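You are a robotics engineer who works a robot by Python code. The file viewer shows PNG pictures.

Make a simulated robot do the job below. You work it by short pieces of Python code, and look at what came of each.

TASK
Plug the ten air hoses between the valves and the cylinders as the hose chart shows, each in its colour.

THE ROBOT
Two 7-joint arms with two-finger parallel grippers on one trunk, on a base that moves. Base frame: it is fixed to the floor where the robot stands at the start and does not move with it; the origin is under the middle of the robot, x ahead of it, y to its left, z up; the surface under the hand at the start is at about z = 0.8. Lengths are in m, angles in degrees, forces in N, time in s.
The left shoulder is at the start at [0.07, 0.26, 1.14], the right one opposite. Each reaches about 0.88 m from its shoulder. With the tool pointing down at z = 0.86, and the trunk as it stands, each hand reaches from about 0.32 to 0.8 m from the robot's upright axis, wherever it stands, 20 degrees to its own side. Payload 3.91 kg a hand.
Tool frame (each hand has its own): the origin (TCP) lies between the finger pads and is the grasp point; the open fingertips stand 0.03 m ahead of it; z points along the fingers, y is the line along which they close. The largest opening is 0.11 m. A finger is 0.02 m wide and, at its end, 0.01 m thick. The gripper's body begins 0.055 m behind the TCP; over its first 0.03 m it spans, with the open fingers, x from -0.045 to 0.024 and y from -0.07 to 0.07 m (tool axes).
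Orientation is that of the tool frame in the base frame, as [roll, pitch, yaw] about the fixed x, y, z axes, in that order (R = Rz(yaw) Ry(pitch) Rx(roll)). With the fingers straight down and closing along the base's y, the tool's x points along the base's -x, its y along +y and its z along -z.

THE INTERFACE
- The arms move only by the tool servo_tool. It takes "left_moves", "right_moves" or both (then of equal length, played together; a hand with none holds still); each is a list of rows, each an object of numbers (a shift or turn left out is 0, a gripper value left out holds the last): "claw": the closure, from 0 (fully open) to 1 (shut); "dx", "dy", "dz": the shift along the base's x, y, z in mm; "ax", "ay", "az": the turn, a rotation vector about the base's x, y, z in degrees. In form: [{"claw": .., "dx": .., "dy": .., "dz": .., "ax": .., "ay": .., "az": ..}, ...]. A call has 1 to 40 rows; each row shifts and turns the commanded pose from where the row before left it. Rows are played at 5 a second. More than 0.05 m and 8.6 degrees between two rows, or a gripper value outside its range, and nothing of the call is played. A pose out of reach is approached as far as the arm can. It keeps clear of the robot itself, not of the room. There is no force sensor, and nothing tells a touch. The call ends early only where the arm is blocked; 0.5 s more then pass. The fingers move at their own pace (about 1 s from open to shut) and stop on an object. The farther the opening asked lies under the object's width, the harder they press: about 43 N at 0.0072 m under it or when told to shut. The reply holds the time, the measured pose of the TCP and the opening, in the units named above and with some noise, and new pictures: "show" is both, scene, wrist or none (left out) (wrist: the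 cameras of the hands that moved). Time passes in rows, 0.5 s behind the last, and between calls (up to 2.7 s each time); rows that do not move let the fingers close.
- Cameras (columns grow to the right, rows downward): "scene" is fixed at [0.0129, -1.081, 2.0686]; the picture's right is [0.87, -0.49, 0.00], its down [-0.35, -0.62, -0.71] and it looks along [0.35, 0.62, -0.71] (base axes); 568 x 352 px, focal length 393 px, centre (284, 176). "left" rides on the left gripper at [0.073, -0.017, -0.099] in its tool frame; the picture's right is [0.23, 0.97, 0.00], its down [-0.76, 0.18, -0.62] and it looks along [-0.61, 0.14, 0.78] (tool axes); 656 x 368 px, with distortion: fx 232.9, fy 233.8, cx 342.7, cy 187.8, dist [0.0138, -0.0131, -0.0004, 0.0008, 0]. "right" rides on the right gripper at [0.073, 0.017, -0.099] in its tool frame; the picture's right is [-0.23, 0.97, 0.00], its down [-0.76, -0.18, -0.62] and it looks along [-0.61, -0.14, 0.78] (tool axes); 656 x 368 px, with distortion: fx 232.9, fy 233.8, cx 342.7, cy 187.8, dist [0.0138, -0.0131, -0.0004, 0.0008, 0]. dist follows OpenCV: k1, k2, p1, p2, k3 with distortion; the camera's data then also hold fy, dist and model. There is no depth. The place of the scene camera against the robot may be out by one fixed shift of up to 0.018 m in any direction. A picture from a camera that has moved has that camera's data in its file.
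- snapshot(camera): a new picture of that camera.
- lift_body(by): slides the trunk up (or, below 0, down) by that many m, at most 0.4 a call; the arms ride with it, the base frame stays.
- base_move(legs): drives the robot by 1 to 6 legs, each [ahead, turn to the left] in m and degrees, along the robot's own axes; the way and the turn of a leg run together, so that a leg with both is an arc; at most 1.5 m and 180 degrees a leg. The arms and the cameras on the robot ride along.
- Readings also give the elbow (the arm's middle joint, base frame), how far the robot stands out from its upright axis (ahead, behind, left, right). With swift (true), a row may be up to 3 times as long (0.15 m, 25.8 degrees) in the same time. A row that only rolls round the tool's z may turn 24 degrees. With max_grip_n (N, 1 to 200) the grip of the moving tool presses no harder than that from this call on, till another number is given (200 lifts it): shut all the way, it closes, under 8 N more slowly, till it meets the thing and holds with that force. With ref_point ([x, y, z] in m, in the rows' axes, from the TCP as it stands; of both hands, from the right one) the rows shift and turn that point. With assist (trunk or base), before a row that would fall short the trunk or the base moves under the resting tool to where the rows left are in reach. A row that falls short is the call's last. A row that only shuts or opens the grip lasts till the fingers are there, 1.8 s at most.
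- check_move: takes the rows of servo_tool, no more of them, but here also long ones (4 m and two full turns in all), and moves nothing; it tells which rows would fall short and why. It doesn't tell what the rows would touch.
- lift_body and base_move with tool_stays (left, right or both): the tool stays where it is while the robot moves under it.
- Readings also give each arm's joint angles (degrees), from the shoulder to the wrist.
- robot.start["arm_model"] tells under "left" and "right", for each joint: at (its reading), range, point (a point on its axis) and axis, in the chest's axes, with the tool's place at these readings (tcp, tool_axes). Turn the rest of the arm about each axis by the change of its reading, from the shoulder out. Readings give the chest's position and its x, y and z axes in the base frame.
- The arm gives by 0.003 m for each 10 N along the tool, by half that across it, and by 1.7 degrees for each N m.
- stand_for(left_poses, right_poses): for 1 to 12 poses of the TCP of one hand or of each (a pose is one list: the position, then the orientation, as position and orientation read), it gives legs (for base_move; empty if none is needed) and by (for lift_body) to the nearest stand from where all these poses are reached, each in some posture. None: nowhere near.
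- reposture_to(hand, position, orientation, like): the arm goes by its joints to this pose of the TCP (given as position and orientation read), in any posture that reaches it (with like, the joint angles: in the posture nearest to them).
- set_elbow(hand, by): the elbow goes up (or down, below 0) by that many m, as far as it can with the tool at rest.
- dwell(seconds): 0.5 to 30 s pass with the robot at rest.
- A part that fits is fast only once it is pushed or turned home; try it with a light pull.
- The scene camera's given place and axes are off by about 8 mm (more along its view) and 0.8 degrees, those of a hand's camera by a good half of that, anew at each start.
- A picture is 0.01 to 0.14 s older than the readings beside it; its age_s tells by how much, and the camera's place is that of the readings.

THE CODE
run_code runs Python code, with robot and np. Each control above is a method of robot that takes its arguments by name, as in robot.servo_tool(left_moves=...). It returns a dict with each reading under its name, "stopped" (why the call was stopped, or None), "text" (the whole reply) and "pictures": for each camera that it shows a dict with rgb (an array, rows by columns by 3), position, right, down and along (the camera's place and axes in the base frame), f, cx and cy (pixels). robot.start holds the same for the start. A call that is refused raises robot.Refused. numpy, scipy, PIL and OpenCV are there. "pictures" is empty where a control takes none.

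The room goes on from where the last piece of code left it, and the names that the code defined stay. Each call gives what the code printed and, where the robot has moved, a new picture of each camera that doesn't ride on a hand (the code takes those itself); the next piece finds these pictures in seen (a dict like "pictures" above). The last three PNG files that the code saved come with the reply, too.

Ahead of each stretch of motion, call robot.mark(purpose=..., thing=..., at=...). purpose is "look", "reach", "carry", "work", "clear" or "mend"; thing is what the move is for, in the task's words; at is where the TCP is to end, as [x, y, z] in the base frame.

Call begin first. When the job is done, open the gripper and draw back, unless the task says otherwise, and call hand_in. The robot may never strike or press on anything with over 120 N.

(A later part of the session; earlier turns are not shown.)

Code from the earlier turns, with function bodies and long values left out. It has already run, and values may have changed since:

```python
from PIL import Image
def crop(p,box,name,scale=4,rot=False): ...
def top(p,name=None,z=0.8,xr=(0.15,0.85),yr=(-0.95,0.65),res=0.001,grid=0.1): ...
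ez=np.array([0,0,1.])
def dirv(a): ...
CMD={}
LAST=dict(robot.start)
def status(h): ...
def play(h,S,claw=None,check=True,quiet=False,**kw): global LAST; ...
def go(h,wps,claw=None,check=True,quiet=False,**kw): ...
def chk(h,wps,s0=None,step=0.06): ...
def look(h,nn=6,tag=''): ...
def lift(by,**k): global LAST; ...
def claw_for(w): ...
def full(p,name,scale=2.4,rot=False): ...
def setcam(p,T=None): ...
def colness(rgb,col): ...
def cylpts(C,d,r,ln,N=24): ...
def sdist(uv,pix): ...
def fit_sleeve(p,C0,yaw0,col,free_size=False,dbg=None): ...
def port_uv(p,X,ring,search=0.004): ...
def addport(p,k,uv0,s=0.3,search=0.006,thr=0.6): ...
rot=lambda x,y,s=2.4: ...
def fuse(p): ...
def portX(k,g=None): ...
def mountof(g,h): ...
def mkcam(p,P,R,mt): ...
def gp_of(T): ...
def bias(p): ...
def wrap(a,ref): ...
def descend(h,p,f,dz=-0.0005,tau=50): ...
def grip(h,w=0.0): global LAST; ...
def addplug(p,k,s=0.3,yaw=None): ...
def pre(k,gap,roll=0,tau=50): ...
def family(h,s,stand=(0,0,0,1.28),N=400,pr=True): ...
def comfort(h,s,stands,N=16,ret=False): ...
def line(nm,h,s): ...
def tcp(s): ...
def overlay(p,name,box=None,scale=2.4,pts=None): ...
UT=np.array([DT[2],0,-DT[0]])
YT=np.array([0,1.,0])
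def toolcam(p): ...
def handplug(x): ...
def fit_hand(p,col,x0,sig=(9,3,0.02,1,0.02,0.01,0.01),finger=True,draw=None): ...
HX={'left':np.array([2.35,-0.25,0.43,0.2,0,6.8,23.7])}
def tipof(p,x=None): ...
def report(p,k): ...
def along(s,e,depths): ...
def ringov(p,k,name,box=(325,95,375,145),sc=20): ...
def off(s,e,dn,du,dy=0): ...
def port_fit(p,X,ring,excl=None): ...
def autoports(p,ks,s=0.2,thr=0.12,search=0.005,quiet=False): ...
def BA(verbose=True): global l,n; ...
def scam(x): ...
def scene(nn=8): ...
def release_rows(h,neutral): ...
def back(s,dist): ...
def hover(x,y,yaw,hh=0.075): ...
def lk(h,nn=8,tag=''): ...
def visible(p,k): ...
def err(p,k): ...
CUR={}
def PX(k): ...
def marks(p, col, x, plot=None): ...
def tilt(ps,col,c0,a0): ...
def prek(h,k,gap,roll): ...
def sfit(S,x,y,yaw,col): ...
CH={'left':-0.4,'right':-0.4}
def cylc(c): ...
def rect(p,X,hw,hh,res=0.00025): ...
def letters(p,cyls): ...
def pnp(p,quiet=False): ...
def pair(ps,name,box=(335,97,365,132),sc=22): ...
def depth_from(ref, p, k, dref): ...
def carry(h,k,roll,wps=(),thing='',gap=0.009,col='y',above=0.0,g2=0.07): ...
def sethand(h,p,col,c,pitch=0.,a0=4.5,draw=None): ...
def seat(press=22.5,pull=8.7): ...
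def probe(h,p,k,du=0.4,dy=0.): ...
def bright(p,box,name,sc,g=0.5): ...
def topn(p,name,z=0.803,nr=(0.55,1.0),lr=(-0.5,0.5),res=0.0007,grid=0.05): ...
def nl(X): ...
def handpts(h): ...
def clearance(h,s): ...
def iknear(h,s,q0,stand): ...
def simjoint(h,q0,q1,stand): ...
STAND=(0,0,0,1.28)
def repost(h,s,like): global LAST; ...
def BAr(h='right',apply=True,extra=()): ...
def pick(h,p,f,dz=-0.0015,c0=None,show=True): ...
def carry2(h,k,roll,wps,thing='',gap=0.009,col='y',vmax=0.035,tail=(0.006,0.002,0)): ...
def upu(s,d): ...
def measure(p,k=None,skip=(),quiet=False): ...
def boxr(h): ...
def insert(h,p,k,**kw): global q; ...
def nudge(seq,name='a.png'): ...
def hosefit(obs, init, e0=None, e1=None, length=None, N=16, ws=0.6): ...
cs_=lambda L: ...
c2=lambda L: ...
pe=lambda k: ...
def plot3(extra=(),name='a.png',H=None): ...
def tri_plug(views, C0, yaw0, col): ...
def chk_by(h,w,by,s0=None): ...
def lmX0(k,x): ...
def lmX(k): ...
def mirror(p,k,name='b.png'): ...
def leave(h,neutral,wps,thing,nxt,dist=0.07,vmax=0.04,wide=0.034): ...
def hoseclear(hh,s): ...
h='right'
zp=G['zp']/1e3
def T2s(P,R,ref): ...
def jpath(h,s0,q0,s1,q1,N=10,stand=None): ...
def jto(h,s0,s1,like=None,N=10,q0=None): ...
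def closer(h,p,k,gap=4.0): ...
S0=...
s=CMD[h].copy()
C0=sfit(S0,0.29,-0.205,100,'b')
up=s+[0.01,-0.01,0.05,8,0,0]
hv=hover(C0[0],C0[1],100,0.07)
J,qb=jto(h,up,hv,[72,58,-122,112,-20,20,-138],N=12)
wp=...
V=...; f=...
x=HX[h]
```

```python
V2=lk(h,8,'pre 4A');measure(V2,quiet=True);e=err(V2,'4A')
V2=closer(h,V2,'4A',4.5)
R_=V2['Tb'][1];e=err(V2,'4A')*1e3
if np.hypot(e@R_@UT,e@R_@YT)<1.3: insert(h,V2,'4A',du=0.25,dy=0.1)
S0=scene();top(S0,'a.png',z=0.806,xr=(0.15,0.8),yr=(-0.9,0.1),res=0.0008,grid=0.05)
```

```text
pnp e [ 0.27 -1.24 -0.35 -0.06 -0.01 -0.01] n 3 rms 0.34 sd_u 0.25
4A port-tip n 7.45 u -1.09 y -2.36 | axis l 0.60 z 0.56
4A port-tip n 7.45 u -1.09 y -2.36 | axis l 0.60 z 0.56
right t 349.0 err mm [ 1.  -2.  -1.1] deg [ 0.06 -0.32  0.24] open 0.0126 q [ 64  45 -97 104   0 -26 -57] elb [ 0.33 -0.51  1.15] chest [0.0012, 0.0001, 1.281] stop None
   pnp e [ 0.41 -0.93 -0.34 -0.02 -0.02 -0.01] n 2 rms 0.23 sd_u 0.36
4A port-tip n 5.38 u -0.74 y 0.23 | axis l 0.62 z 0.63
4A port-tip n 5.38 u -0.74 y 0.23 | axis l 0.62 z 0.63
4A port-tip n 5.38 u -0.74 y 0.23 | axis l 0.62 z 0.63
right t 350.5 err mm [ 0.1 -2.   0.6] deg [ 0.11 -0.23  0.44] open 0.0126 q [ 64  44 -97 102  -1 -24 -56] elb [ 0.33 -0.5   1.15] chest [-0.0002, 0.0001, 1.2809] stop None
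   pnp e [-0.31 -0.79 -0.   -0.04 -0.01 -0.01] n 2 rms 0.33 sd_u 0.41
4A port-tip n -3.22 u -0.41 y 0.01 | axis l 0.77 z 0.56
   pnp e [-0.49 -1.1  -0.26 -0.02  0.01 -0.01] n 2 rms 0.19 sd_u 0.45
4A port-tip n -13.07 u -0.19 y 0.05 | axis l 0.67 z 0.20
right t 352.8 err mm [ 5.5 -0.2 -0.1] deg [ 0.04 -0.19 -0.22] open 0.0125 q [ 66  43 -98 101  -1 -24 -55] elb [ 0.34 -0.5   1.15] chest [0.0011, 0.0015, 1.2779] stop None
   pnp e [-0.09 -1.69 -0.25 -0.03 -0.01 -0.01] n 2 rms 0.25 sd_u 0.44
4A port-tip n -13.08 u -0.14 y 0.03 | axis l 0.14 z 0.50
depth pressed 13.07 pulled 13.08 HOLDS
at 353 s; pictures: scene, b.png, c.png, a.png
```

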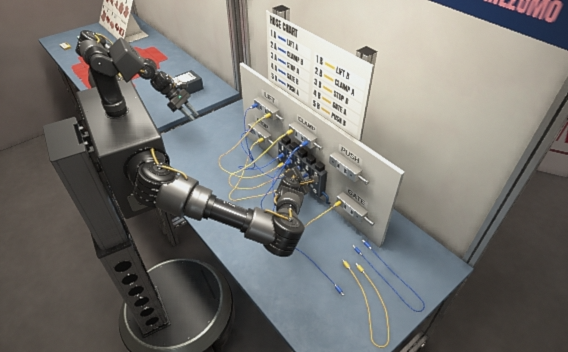

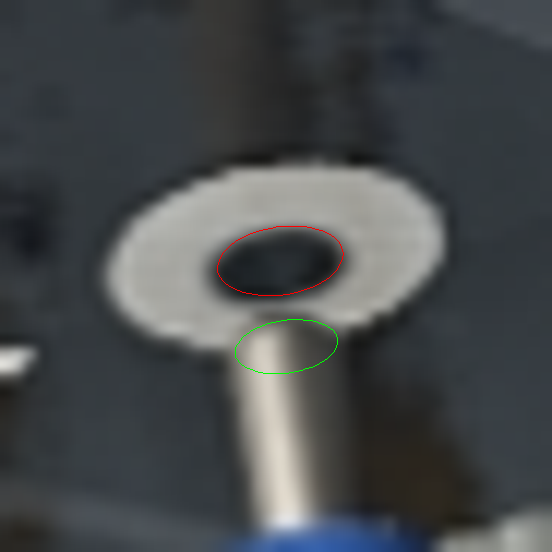

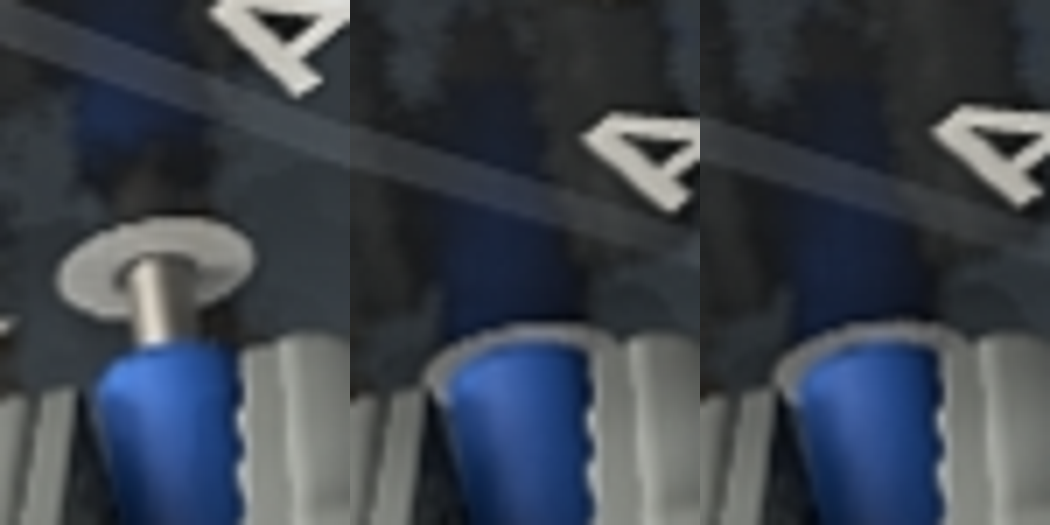

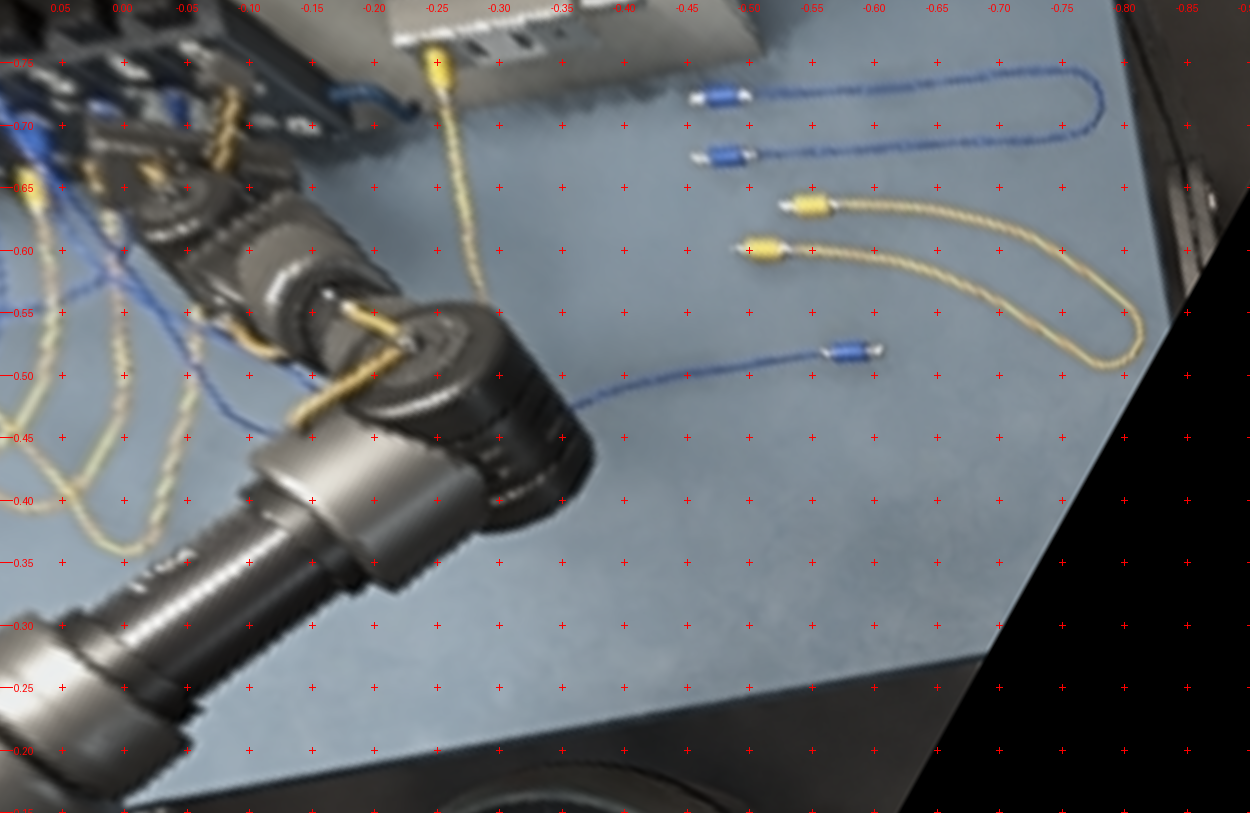

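```python
C0=sfit(S0,0.519,-0.582,-86,'b');print(C0)
for s_ in([*C0,-86,50,0],hover(C0[0],C0[1],-86,0.055)):
    print(np.round(s_,3));family(h,s_,STAND)
```

```text
[ 0.5193 -0.5794  0.806 ]
[  0.519  -0.579   0.806 -86.     50.      0.   ]
   sw -133 [ 81  -5 147  78 -18   6  94] [ 0.44 -0.25  1.2 ]
   sw -109 [ 71 -14 119  79   7   7 113] [ 0.42 -0.19  1.14]
   sw -85 [ 56 -17  89  77  32   2 131] [ 0.38 -0.18  1.08]
   sw -67 [ 46 -15  66  74  48  -5 145] [ 0.35 -0.19  1.03]
   sw -43 [ 35  -7  39  70  64 -19 160] [ 0.31 -0.23  0.99]
   sw -21 [ 30   2  17  66  75 -35 172] [ 0.28 -0.28  0.97]
   sw 43 [  30   29  -46   62   84  -86 -150] [ 0.26 -0.43  1.  ]
   sw 57 [  30   36  -53   69   66  -94 -127] [ 0.24 -0.46  1.01]
   sw 62 [  27   40  -50   75   42  -95 -105] [ 0.23 -0.49  1.02]
   sw 63 [ 25  42 -41  79  10 -95 -81] [ 0.22 -0.5   1.02]
   sw 63 [ 25  41 -34  79 -14 -95 -63] [ 0.22 -0.5   1.02]
   sw 64 [ 26  40 -30  76 -37 -95 -45] [ 0.23 -0.49  1.02]
   sw 69 [ 32  39 -30  70 -64 -94 -21] [ 0.25 -0.48  1.03]
   sw 81 [ 40  39 -41  63 -83 -88   2] [ 0.29 -0.48  1.06]
   sw 124 [ 63  40 -94  62 -84 -55  30] [ 0.35 -0.48  1.14]
   sw 140 [  71   37 -116   64  -79  -41   39] [ 0.37 -0.46  1.16]
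   sw 159 [  79   31 -139   68  -71  -28   48] [ 0.4  -0.44  1.19]
[  0.518  -0.563   0.861 -86.     50.      0.   ]
   sw -135 [ 89  -8 147  89 -17   4  93] [ 0.45 -0.22  1.25]
   sw -114 [ 80 -17 124  89   5   5 106] [ 0.43 -0.17  1.2 ]
   sw -85 [ 60 -22  86  87  36   0 126] [ 0.39 -0.15  1.1 ]
   sw -67 [ 49 -19  64  84  53  -8 136] [ 0.36 -0.16  1.05]
   sw -47 [ 39 -12  41  81  69 -18 147] [ 0.32 -0.2   1.  ]
   sw -25 [ 33  -1  18  77  84 -33 156] [ 0.3  -0.26  0.98]
   sw 40 [  28   27    0   77  -84 -114  -24] [ 0.25 -0.43  1.  ]
   sw 48 [  25   33  -10   83  -60 -108  -39] [ 0.23 -0.46  1.  ]
   sw 53 [  23   38  -20   87  -32 -105  -57] [ 0.22 -0.49  1.01]
   sw 58 [  24   42  -30   89   -9 -104  -71] [ 0.21 -0.5   1.02]
   sw 63 [  27   45  -43   89   17 -105  -88] [ 0.22 -0.51  1.04]
   sw 68 [  33   46  -57   86   42 -106 -103] [ 0.24 -0.51  1.05]
   sw 73 [  39   45  -71   82   65 -109 -117] [ 0.26 -0.51  1.07]
   sw 146 [  83   35 -128   77  -84  -33   51] [ 0.39 -0.46  1.22]
at 353 s; pictures: none, as the robot has not moved
```

```python
bk=back(CUR['neutral'],0.07);hv=hover(C0[0],C0[1],-86,0.055);gq=[*C0,-86,50,0]
for like in([27,45,-43,89,17,-105,-88],[33,46,-57,86,42,-106,-103],[24,42,-30,89,-9,-104,-71],[88,30,-140,78,-78,-25,55]):
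    J,qb=jto(h,bk,hv,like);wp=list(J[2::2]);t=chk(h,[bk]+wp+[gq],step=0.03);print(qb.round(),t[:160]);print(J[::2].round(2),[clearance(h,a)['panel'] for a in J[::2]])
    J2,q2=jto(h,hv,pre('GATEB',0.06,30),[50,60,-70,85,-15,0,-75],q0=qb);print('  on:',chk(h,[bk]+wp+[gq,hv]+list(J2[2::2])+[pre('GATEB',-0.02,30)],step=0.04)[:160])
```

```text
[  27.   45.  -43.   89.   17. -105.  -88.] every row is in reach
[[  0.59  -0.17   0.96  10.07  50.52  40.  ]
 [  0.65  -0.24   0.96  -3.49  57.83  34.27]
 [  0.68  -0.32   0.96 -21.95  60.02  29.  ]
 [  0.67  -0.42   0.94 -43.22  58.19  22.45]
 [  0.61  -0.5    0.9  -65.09  54.19  12.97]
 [  0.52  -0.56   0.86 -86.    50.     0.  ]] [np.float64(0.092), np.float64(0.039), np.float64(0.023), np.float64(0.049), np.float64(0.113), np.float64(0.171)]
  on: every row is in reach
[  33.   46.  -57.   86.   42. -106. -103.] every row is in reach
[[  0.59  -0.17   0.96  10.07  50.52  40.  ]
 [  0.66  -0.24   0.97  -2.61  60.75  33.29]
 [  0.69  -0.34   0.97 -21.38  64.35  27.35]
 [  0.67  -0.44   0.94 -43.29  62.6   20.77]
 [  0.61  -0.52   0.91 -65.56  57.25  11.87]
 [  0.52  -0.56   0.86 -86.    50.     0.  ]] [np.float64(0.092), np.float64(0.036), np.float64(0.021), np.float64(0.051), np.float64(0.115), np.float64(0.171)]
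  on: every row is in reach
[  24.   42.  -30.   89.   -9. -104.  -71.] every row is in reach
[[  0.59  -0.17   0.96  10.07  50.52  40.  ]
 [  0.65  -0.23   0.96  -4.64  54.96  34.77]
 [  0.68  -0.31   0.95 -23.22  55.83  29.88]
 [  0.67  -0.4    0.93 -44.11  53.96  23.34]
 [  0.61  -0.49   0.9  -65.42  51.31  13.52]
 [  0.52  -0.56   0.86 -86.    50.     0.  ]] [np.float64(0.092), np.float64(0.04), np.float64(0.022), np.float64(0.046), np.float64(0.11), np.float64(0.171)]
  on: every row is in reach
[  87.   31. -141.   79.  -77.  -26.   55.] every row is in reach
[[  0.59  -0.17   0.96  10.07  50.52  40.  ]
 [  0.57  -0.21   0.86 -13.24  25.67  34.71]
 [  0.54  -0.27   0.8  -32.43  13.79  20.58]
 [  0.52  -0.37   0.77 -49.33  15.96   5.34]
 [  0.52  -0.47   0.79 -67.87  29.73  -3.45]
 [  0.52  -0.56   0.86 -86.    50.     0.  ]] [np.float64(0.092), np.float64(0.111), np.float64(0.141), np.float64(0.156), np.float64(0.169), np.float64(0.171)]
  on: every row is in reach
at 353 s; pictures: scene
```

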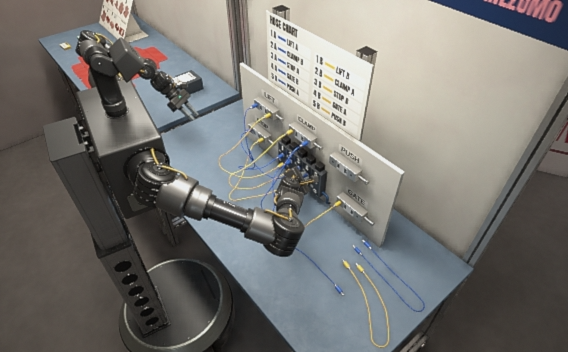

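```python
cands={'A':[[0.585,-0.24,0.965,-3,57,34],[0.59,-0.33,0.96,-22,60,29],[0.59,-0.43,0.935,-43,58,22],[0.565,-0.51,0.895,-65,54,13],hv],
'B':[[0.58,-0.26,0.96,-3,60,30],[0.59,-0.37,0.95,-22,62,25],[0.59,-0.47,0.92,-43,60,18],[0.565,-0.54,0.885,-65,55,10],hv],
'C':[[0.58,-0.23,0.95,-13,35,33],[0.56,-0.32,0.92,-32,25,22],[0.54,-0.42,0.89,-50,25,7],[0.525,-0.5,0.87,-68,35,-2],hv]}
for k,wp in cands.items():
    print(k,[clearance(h,a)['panel'] for a in wp],chk(h,[bk]+wp+[gq],step=0.03)[:170])
    for k2,w2 in (('a',[hv,[0.57,-0.53,0.885,-62,55,10],[0.60,-0.48,0.91,-35,57,20],[0.61,-0.44,0.92,-10,53,27]]),('c',[hv,[0.53,-0.52,0.87,-66,35,0],[0.55,-0.47,0.89,-40,28,12],[0.58,-0.44,0.91,-12,35,25]])):
        print('    ',k2,chk(h,[bk]+wp+[gq]+w2+[pre('GATEB',0.06,30),pre('GATEB',-0.02,30)],step=0.04)[:170])
```

```text
A [np.float64(0.106), np.float64(0.113), np.float64(0.126), np.float64(0.158), np.float64(0.171)] every row is in reach
     a every row is in reach
     c right hand would fall short: row 23, 24, 25 (row 23: joint 5, 7 at its end (1 is at the shoulder); short by 0.015 m and 10.0 degrees; another posture of the arm reaches t
B [np.float64(0.114), np.float64(0.119), np.float64(0.132), np.float64(0.161), np.float64(0.171)] every row is in reach
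     a every row is in reach
     c right hand would fall short: row 24, 25, 26 (row 24: joint 5, 7 at its end (1 is at the shoulder); short by 0.015 m and 11.0 degrees; another posture of the arm reaches t
C [np.float64(0.103), np.float64(0.132), np.float64(0.158), np.float64(0.169), np.float64(0.171)] every row is in reach
     a every row is in reach
     c every row is in reach
at 353 s; pictures: scene
```

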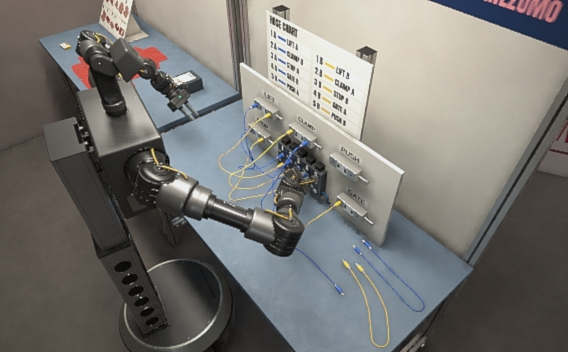

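```python
OPEN=0.028
if leave(h,CUR['neutral'],cands['A'],'blue hose plug in valve 4A',('reach','blue hose plug for GATE B'),dist=0.07):
    V=lk(h);f=fit_sleeve(V,C0,-86,'b');f['col']='b';print(f);overlay(V,'a.png',scale=2)
    print(chk(h,[[*f['C'],f['yaw'],50,0]],step=0.012));S0=scene();top(S0,'b.png',z=0.806,xr=(0.15,0.8),yr=(-0.9,0.1),res=0.0008,grid=0.05)
```

```text
right t 357.7 err mm [ 1.7 -1.7 -1.7] deg [-0.1  -0.07 -0.12] open 0.0342 q [  27   44  -42   88   16 -104  -87] elb [ 0.22 -0.51  1.04] chest [0.0003, 0.0003, 1.2793] stop None
{'C': array([ 0.5187, -0.5795,  0.806 ]), 'yaw': np.float64(-87.1245306414648), 'r': np.float64(0.006642277811282591), 'ln': np.float64(0.022978535793881188), 'uv': array([352.7929, 164.0533]), 'rms': np.float64(0.06756666029114146), 'col': 'b'}
every row is in reach
at 358 s; pictures: scene, a.png, b.png
```

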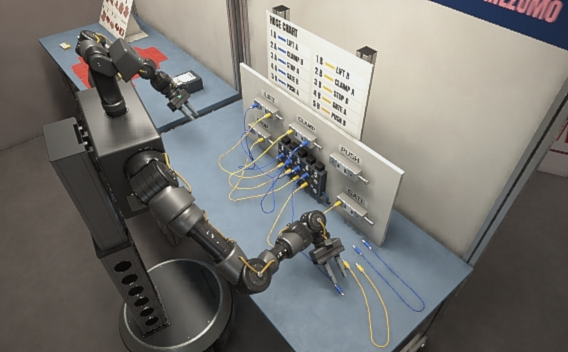

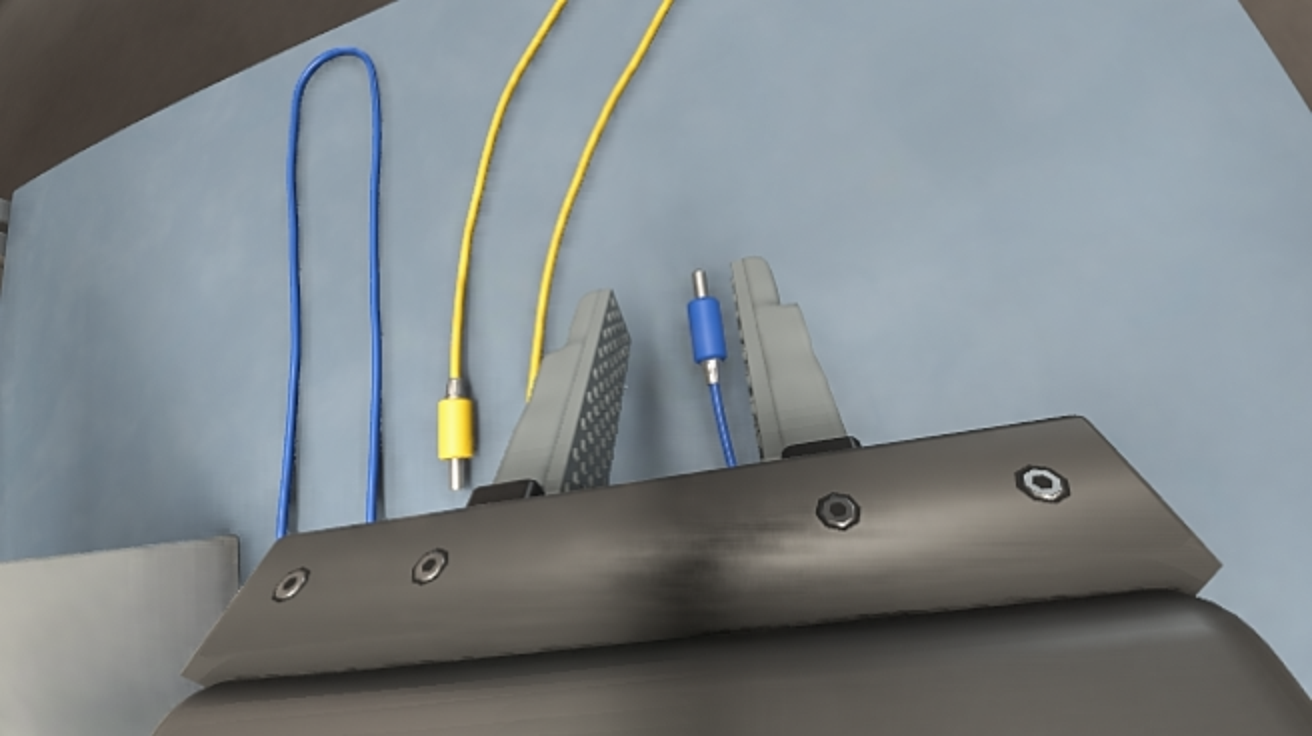

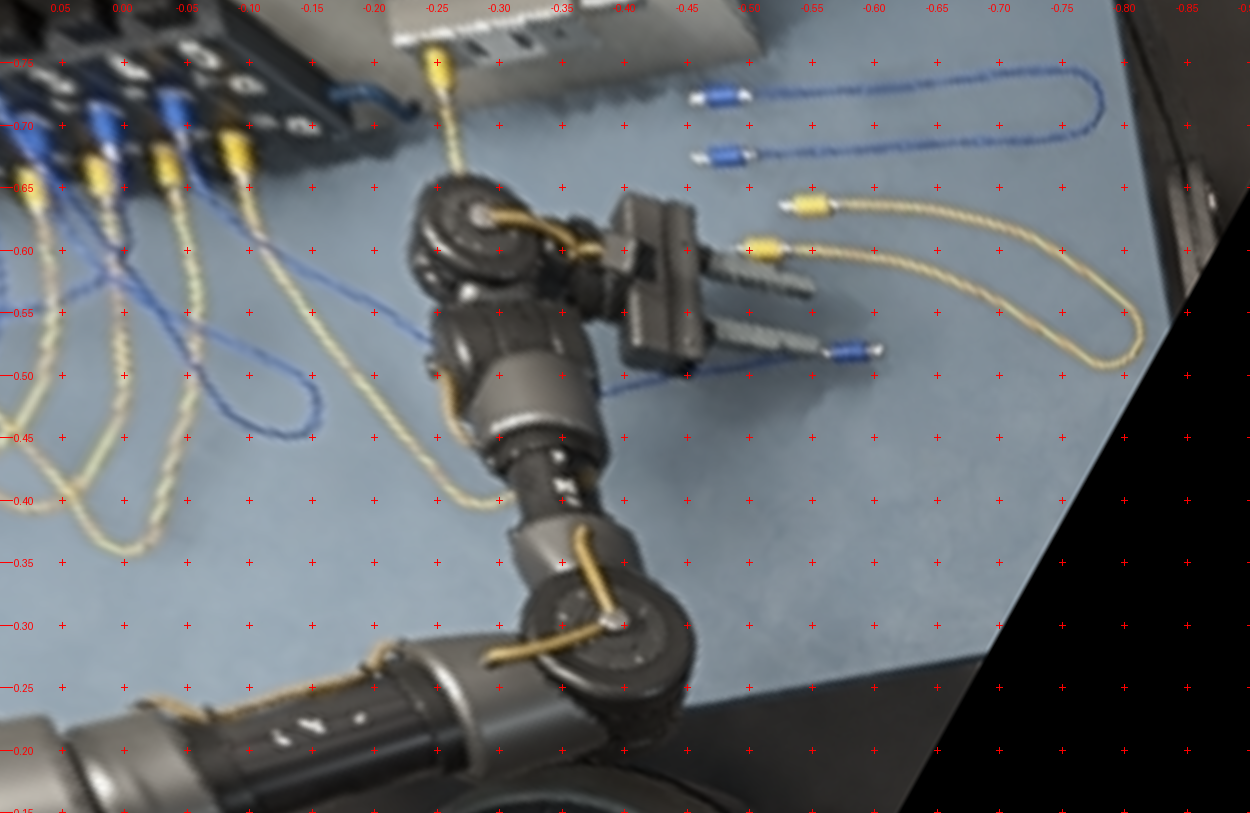

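```python
Va,Vb=pick(h,V,f);Image.open('a.png').save('c.png')
x=HX[h]
if abs(x[4])<2.5 and 3.6<x[0]<8 and abs(x[3])<2 and LAST['right_opening']>0.011:
    rl=30
    w=[CMD[h]+[0.002,0.012,0.05,1,0,0],[0.565,-0.53,0.885,-62,55,10],[0.595,-0.48,0.91,-35,57,20],[0.605,-0.44,0.92,-10,53,27],prek(h,'GATEB',0.055,rl)]
    V2=carry2(h,'GATEB',rl,w,'blue hose plug to GATE B',col='b')
```

```text
right t 359.2 err mm [ 1.8 -3.   1.4] deg [-0.29 -0.21 -0.05] open 0.0343 q [ 26  41 -44  78  16 -96 -84] elb [ 0.22 -0.5   1.02] chest [-0.0005, 0.0002, 1.2789] stop None
right t 359.9 err mm [ 2.5 -2.8  1.9] deg [-0.19 -0.2  -0.05] open 0.0124 q [ 26  41 -43  78  16 -96 -84] elb [ 0.22 -0.5   1.02] chest [-0.0007, 0.0003, 1.2787] stop None
from readings [ 3.65  0.1  -0.58]
tilt [-2.04 -1.99] a [2.44 2.82]
hand [ 2.83  0.1   0.02  0.17 -2.02  6.96 23.95] 0.054
at 360 s; pictures: scene, a.png, c.png
```

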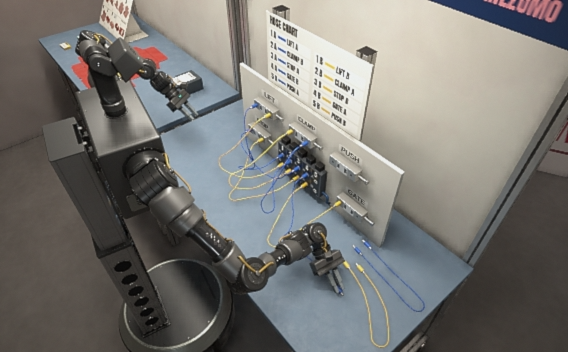

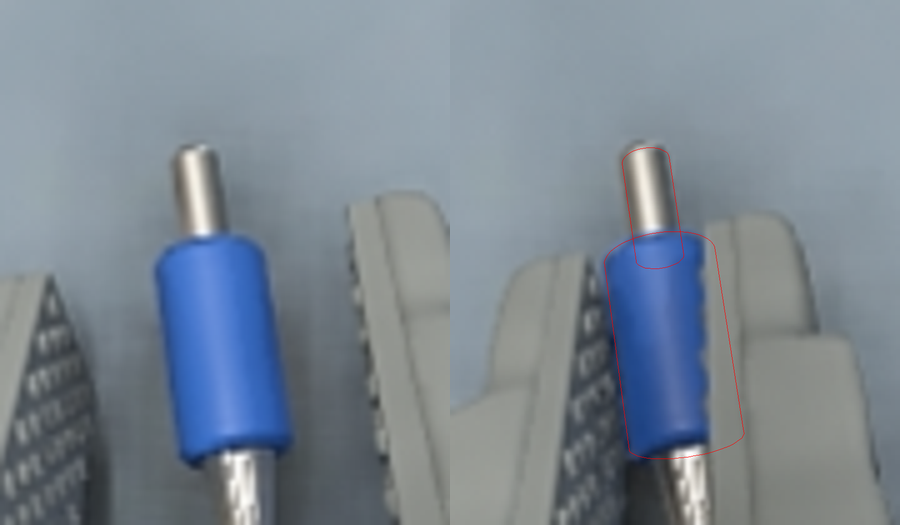

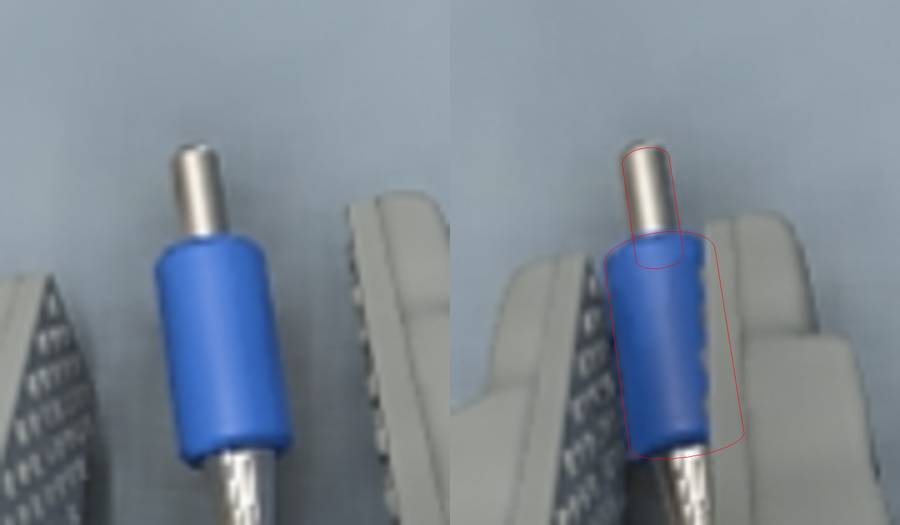

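```python
s=CMD[h].copy();d_=np.r_[-dirv(s[3])*0.0027,0,0,0]
play(h,np.array([s,s+[0,0,0.003,0,0,0]+d_*0.5,s+[0,0,0.003,0,0,0]+d_,s+d_]),[claw_for(0.024)]*4,check=False)
Va=lk(h,8,'down');grip(h);Vb=lk(h,8,'grip')
x=tilt([Va,Vb],'b',CH[h],5.3);sethand(h,Vb,'b',x[2],x[4],x[0],draw='c.png')
x=HX[h]
if abs(x[4])<3 and 3.8<x[0]<8 and abs(x[3])<2 and LAST['right_opening']>0.011:
    rl=30
    w=[CMD[h]+[0.002,0.012,0.05,1,0,0],[0.565,-0.53,0.885,-62,55,10],[0.595,-0.48,0.91,-35,57,20],[0.605,-0.44,0.92,-10,53,27],prek(h,'GATEB',0.055,rl)]
    V2=carry2(h,'GATEB',rl,w,'blue hose plug to GATE B',col='b')
```

```text
right t 361.4 err mm [ 1.2 -2.3  0.6] deg [-0.3  -0.08 -0.1 ] open 0.0246 q [ 26  41 -44  78  16 -97 -84] elb [ 0.22 -0.49  1.02] chest [-0.0004, -0.0001, 1.2788] stop None
right t 362.2 err mm [ 1.4 -1.8  0.7] deg [-0.1  -0.07 -0.1 ] open 0.0126 q [ 26  41 -44  79  16 -97 -84] elb [ 0.22 -0.49  1.02] chest [-0.0002, 0.0, 1.2787] stop None
tilt [-1.35  1.26] a [4.94 5.31]
hand [ 5.31 -0.02 -0.13 -0.02 -0.04  6.96 24.03] 0.057
right t 366.7 err mm [ 1.4 -2.6 -1.6] deg [ 0.1  -0.04  0.15] open 0.0125 q [ 40  56 -44  76 -35   5 -87] elb [ 0.24 -0.56  1.12] chest [0.0003, 0.0004, 1.2806] stop None
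168 ['GATEB[-0.5  0.2]q0.07r3.40']
   ['A@GATE[-0.6  0.1]0.97', 'B@GATE[-0.5  0.3]0.98']
   pnp e [ 0.24 -0.13 -0.33 -0.03 -0.    0.02] n 3 rms 0.39 sd_u 0.36
hand [ 4.93 -0.02 -0.13  0.09 -0.04  6.95 24.9 ] 0.073
GATEB port-tip n 7.88 u -0.09 y -3.16 | axis l 0.08 z 0.02
at 367 s; pictures: scene, c.png, a.png, b.png
```

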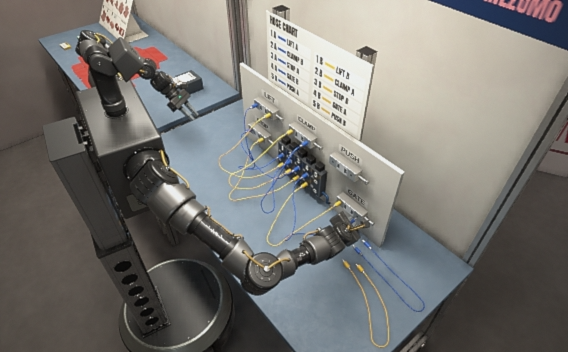

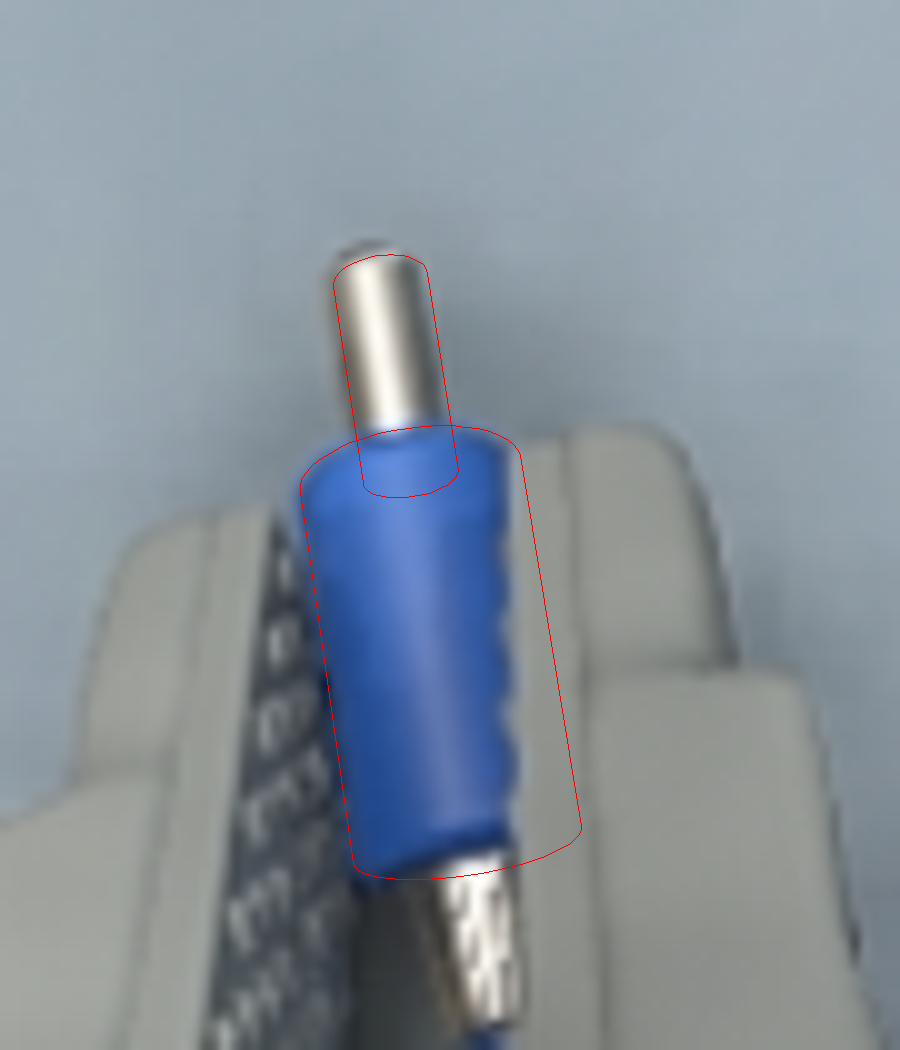

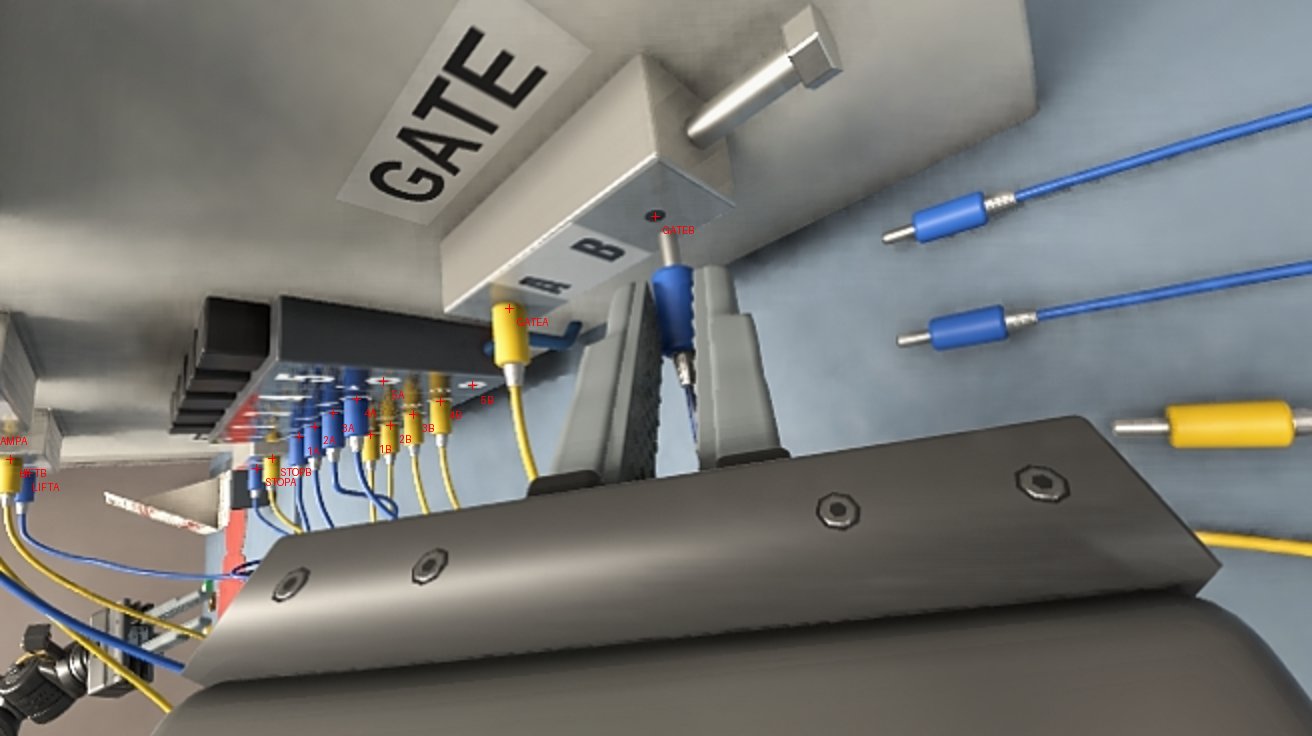

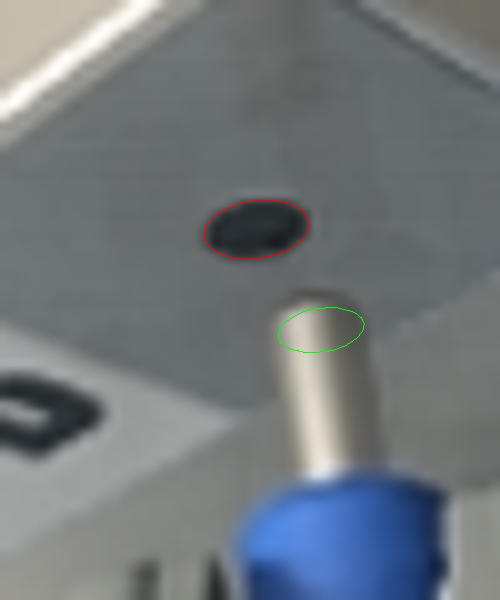

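```python
HX[h]=np.array([5.3,-0.08,-0.13,-0.3,0.3,6.96,24.0])
V2=closer(h,V2,'GATEB',4.5)
R_=V2['Tb'][1];e=err(V2,'GATEB')*1e3
if np.hypot(e@R_@UT,e@R_@YT)<1.4: insert(h,V2,'GATEB',du=0.2)
S0=scene();top(S0,'a.png',z=0.806,xr=(0.15,0.8),yr=(-0.9,0.1),res=0.0008,grid=0.05)
```

```text
GATEB port-tip n 7.51 u -0.24 y -2.93 | axis l 0.24 z 0.51
right t 367.4 err mm [ 0.2 -1.8 -0. ] deg [ 0.1  -0.04  0.15] open 0.0125 q [ 40  56 -44  76 -36   4 -87] elb [ 0.23 -0.56  1.12] chest [0.0001, 0.0003, 1.2806] stop None
   ['A@GATE[-2.1  0.3]0.97', 'B@GATE[-1.9  0.3]0.98']
   pnp e [ 0.53 -0.44 -1.48 -0.05  0.    0.01] n 2 rms 0.73 sd_u 0.63
GATEB port-tip n 4.95 u -0.68 y 0.38 | axis l 0.23 z 0.48
GATEB port-tip n 4.95 u -0.68 y 0.38 | axis l 0.23 z 0.48
GATEB port-tip n 4.95 u -0.68 y 0.38 | axis l 0.23 z 0.48
right t 368.7 err mm [-0.6 -1.2 -0.2] deg [0.24 0.12 0.42] open 0.0125 q [ 42  54 -45  74 -36   5 -88] elb [ 0.25 -0.56  1.12] chest [-0.001, 0.0014, 1.2807] stop None
   ['A@GATE[-2.5  1.3]0.96', 'B@GATE[-2.7  1.4]0.92']
   pnp e [ 1.02 -1.25 -1.38 -0.02  0.   -0.02] n 2 rms 0.12 sd_u 0.87
GATEB port-tip n -4.14 u 0.90 y 0.03 | axis l 0.52 z 0.41
   ['A@GATE[-1.5  0.6]0.95', 'B@GATE rej0.40']
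   pnp e [ 0.5  -0.64 -0.85 -0.01  0.   -0.01] n 1 rms 0.13 sd_u 0.8
GATEB port-tip n -13.60 u 0.62 y -0.02 | axis l 0.86 z -0.09
right t 371.3 err mm [ 5.8 -1.3 -0.5] deg [ 0.27 -0.    0.18] open 0.0125 q [ 43  54 -46  72 -36   5 -88] elb [ 0.25 -0.55  1.12] chest [0.0013, 0.0003, 1.2809] stop None
   ['A@GATE[-1.1 -0.1]0.95', 'B@GATE rej0.40']
   pnp e [-0.02 -0.42 -0.68 -0.01  0.   -0.  ] n 1 rms 0.09 sd_u 0.71
GATEB port-tip n -13.31 u 0.36 y -0.08 | axis l 0.23 z 0.56
depth pressed 13.60 pulled 13.31 HOLDS
at 371 s; pictures: scene, b.png, c.png, a.png
```

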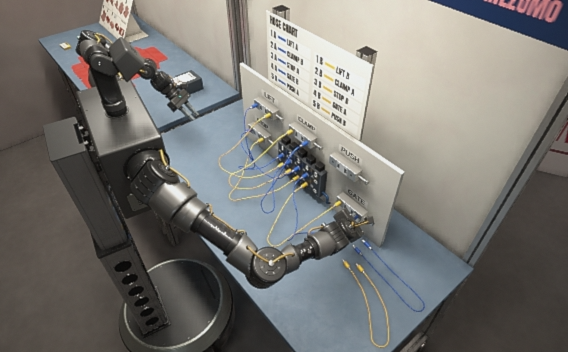

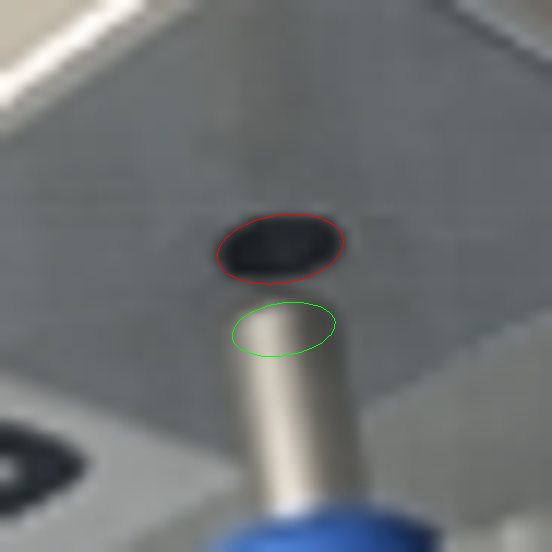

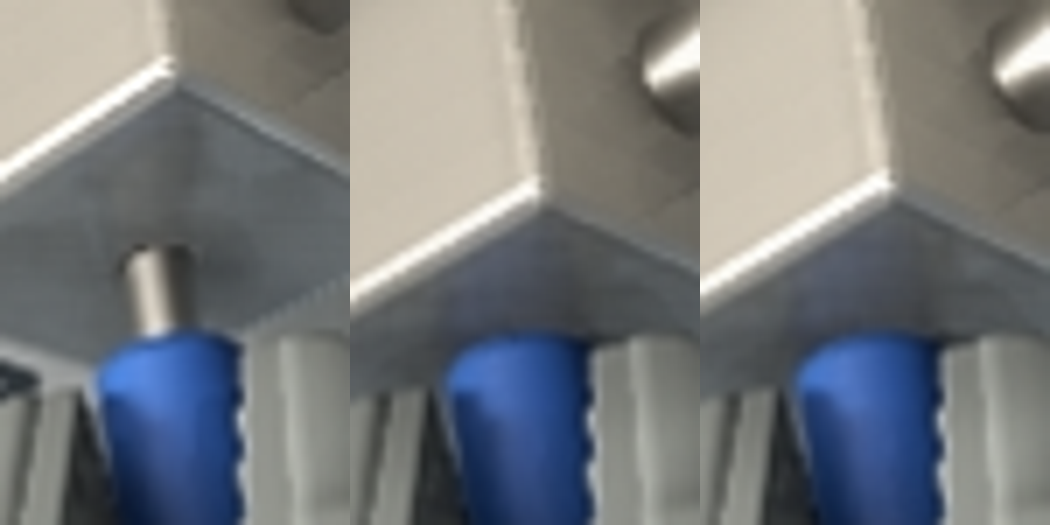

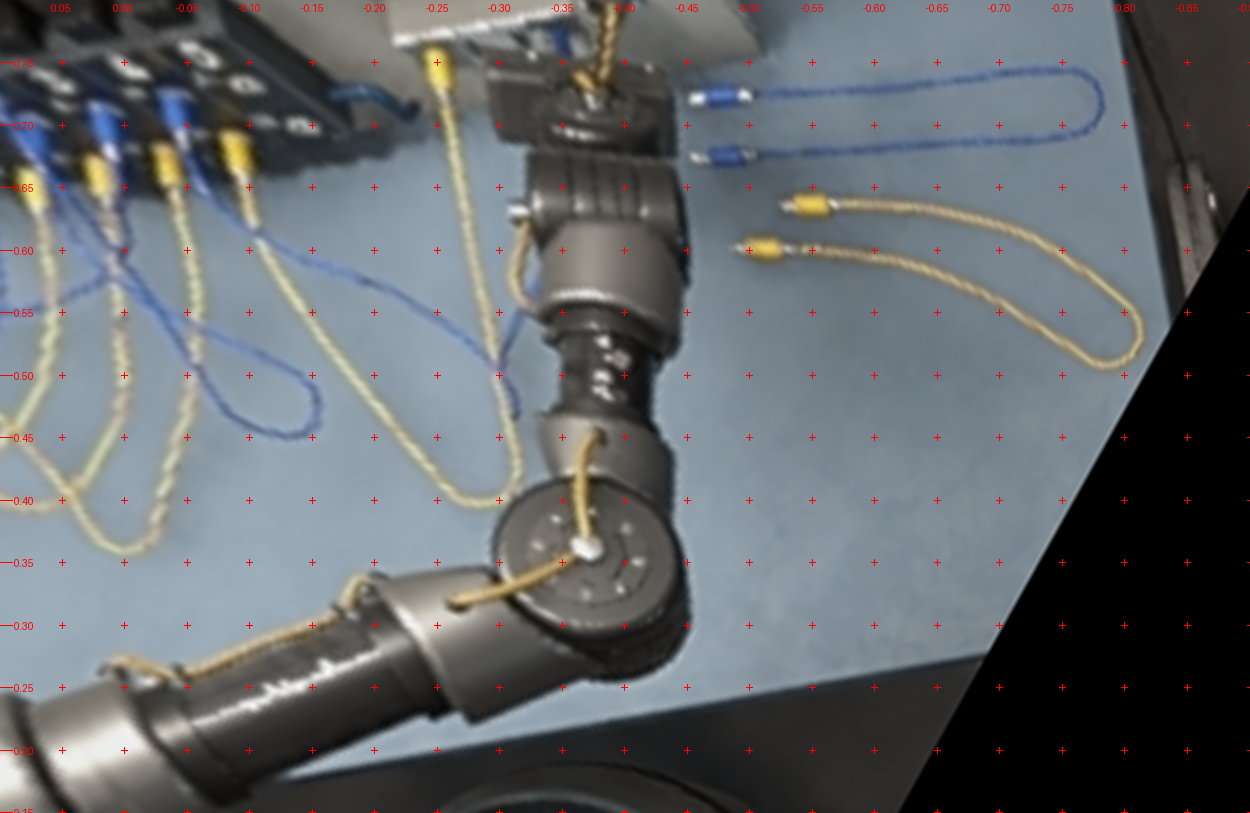

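```python
OPEN=0.028
g=[0.513,-0.80,zp-0.0018,-50,50,0];hv=np.array(g)+np.r_[-dirv(-50)*0.012+ez*0.055,0,0,0]
drag=[[0.48,-0.785,0.82,-45,50,0],[0.34,-0.70,0.809,-30,45,0]]
bk=back(CUR['neutral'],0.07);wp=[[0.59,-0.6,0.93,-20,50,15],hv]
t=chk(h,[bk]+wp+[g]+drag,step=0.035);print(t)
if 'every row' in t:
    leave(h,CUR['neutral'],wp,'blue hose plug in GATE B',('reach','yellow hose for valve 5B, at its bend',g),dist=0.07,wide=0.026)
    V=lk(h);overlay(V,'a.png',scale=2);top(V,'b.png',z=0.802,xr=(0.42,0.66),yr=(-0.88,-0.66),res=0.0003,grid=0.02)
```

```text
every row is in reach
right t 375.5 err mm [-0.7 -3.9 -0.4] deg [ 0.2  -0.08 -0.17] open 0.0283 q [ 20  71 -42  70 -18 -35 -71] elb [ 0.14 -0.61  1.16] chest [-0.0006, -0.0006, 1.2815] stop None
at 376 s; pictures: scene, a.png, b.png
```

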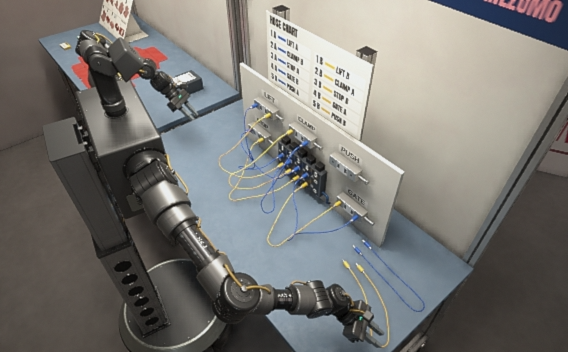

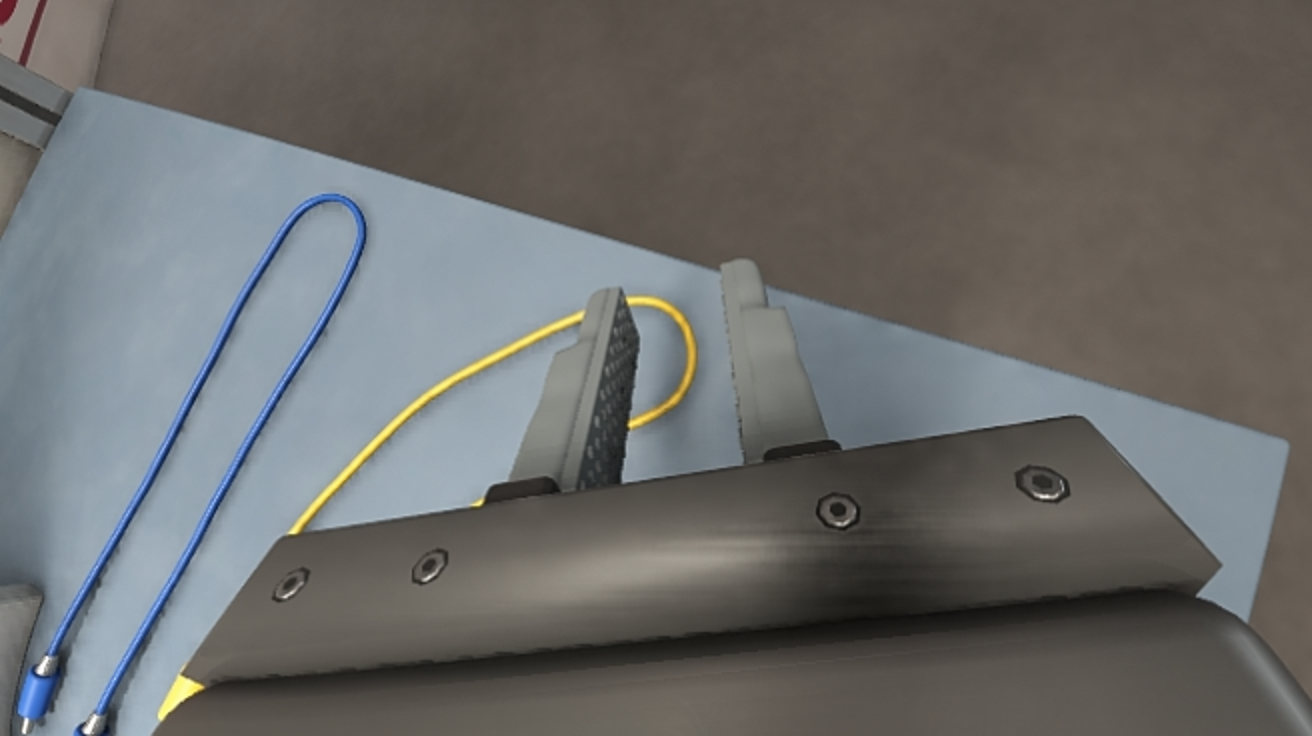

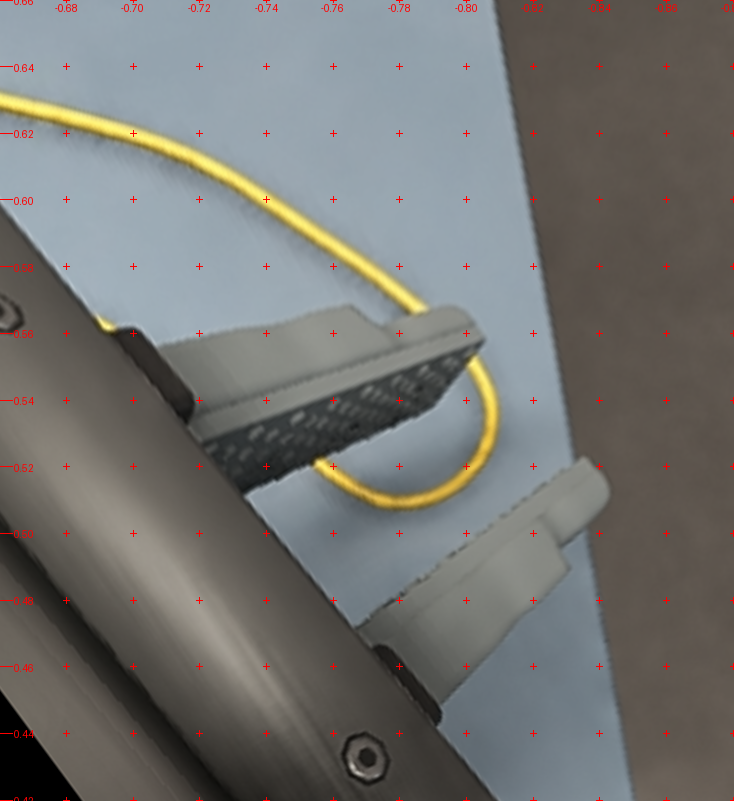

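```python
g=[0.517,-0.7955,zp-0.0018,-50,50,0]
go(h,[np.array(g)+[0,0,0.012,0,0,0],g],vmax=0.025);grip(h)
if 0.0008<LAST['right_opening']<0.006:
    drag=[[0.485,-0.78,0.818,-47,50,0],[0.34,-0.69,0.808,-38,46,0]]
    robot.mark(purpose='carry',thing='yellow hose for valve 5B, to where its plugs can be gripped',at=tcp(drag[-1]))
    go(h,drag,vmax=0.03)
    S0=scene();top(S0,'a.png',z=0.806,xr=(0.15,0.8),yr=(-0.9,0.1),res=0.0008,grid=0.05)
```

```text
right t 376.9 err mm [ 1.3 -2.6  0.8] deg [-0.07 -0.23 -0.25] open 0.0284 q [ 24  62 -45  56 -11 -30 -79] elb [ 0.17 -0.58  1.11] chest [-0.0009, 0.0021, 1.2801] stop None
right t 377.7 err mm [ 1.9 -3.1  1.8] deg [ 0.  -0.  -0.3] open 0.0001 q [ 24  63 -45  57 -11 -30 -79] elb [ 0.17 -0.59  1.11] chest [-0.0009, 0.0018, 1.28] stop None
at 378 s; pictures: scene
```

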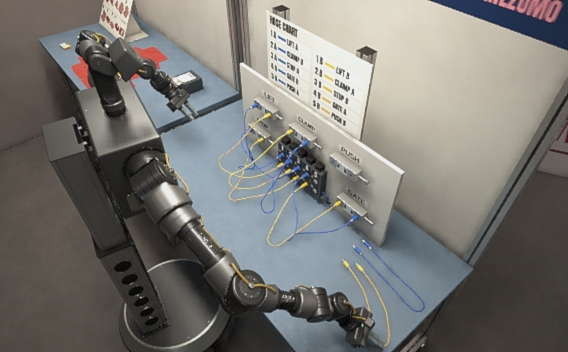

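```python
V=lk(h);crop(V,(260,70,420,210),'a.png',6);S0=scene(12);crop(S0,(345,300,415,352),'b.png',12)
```

```text
at 378 s; pictures: a.png, b.png
```

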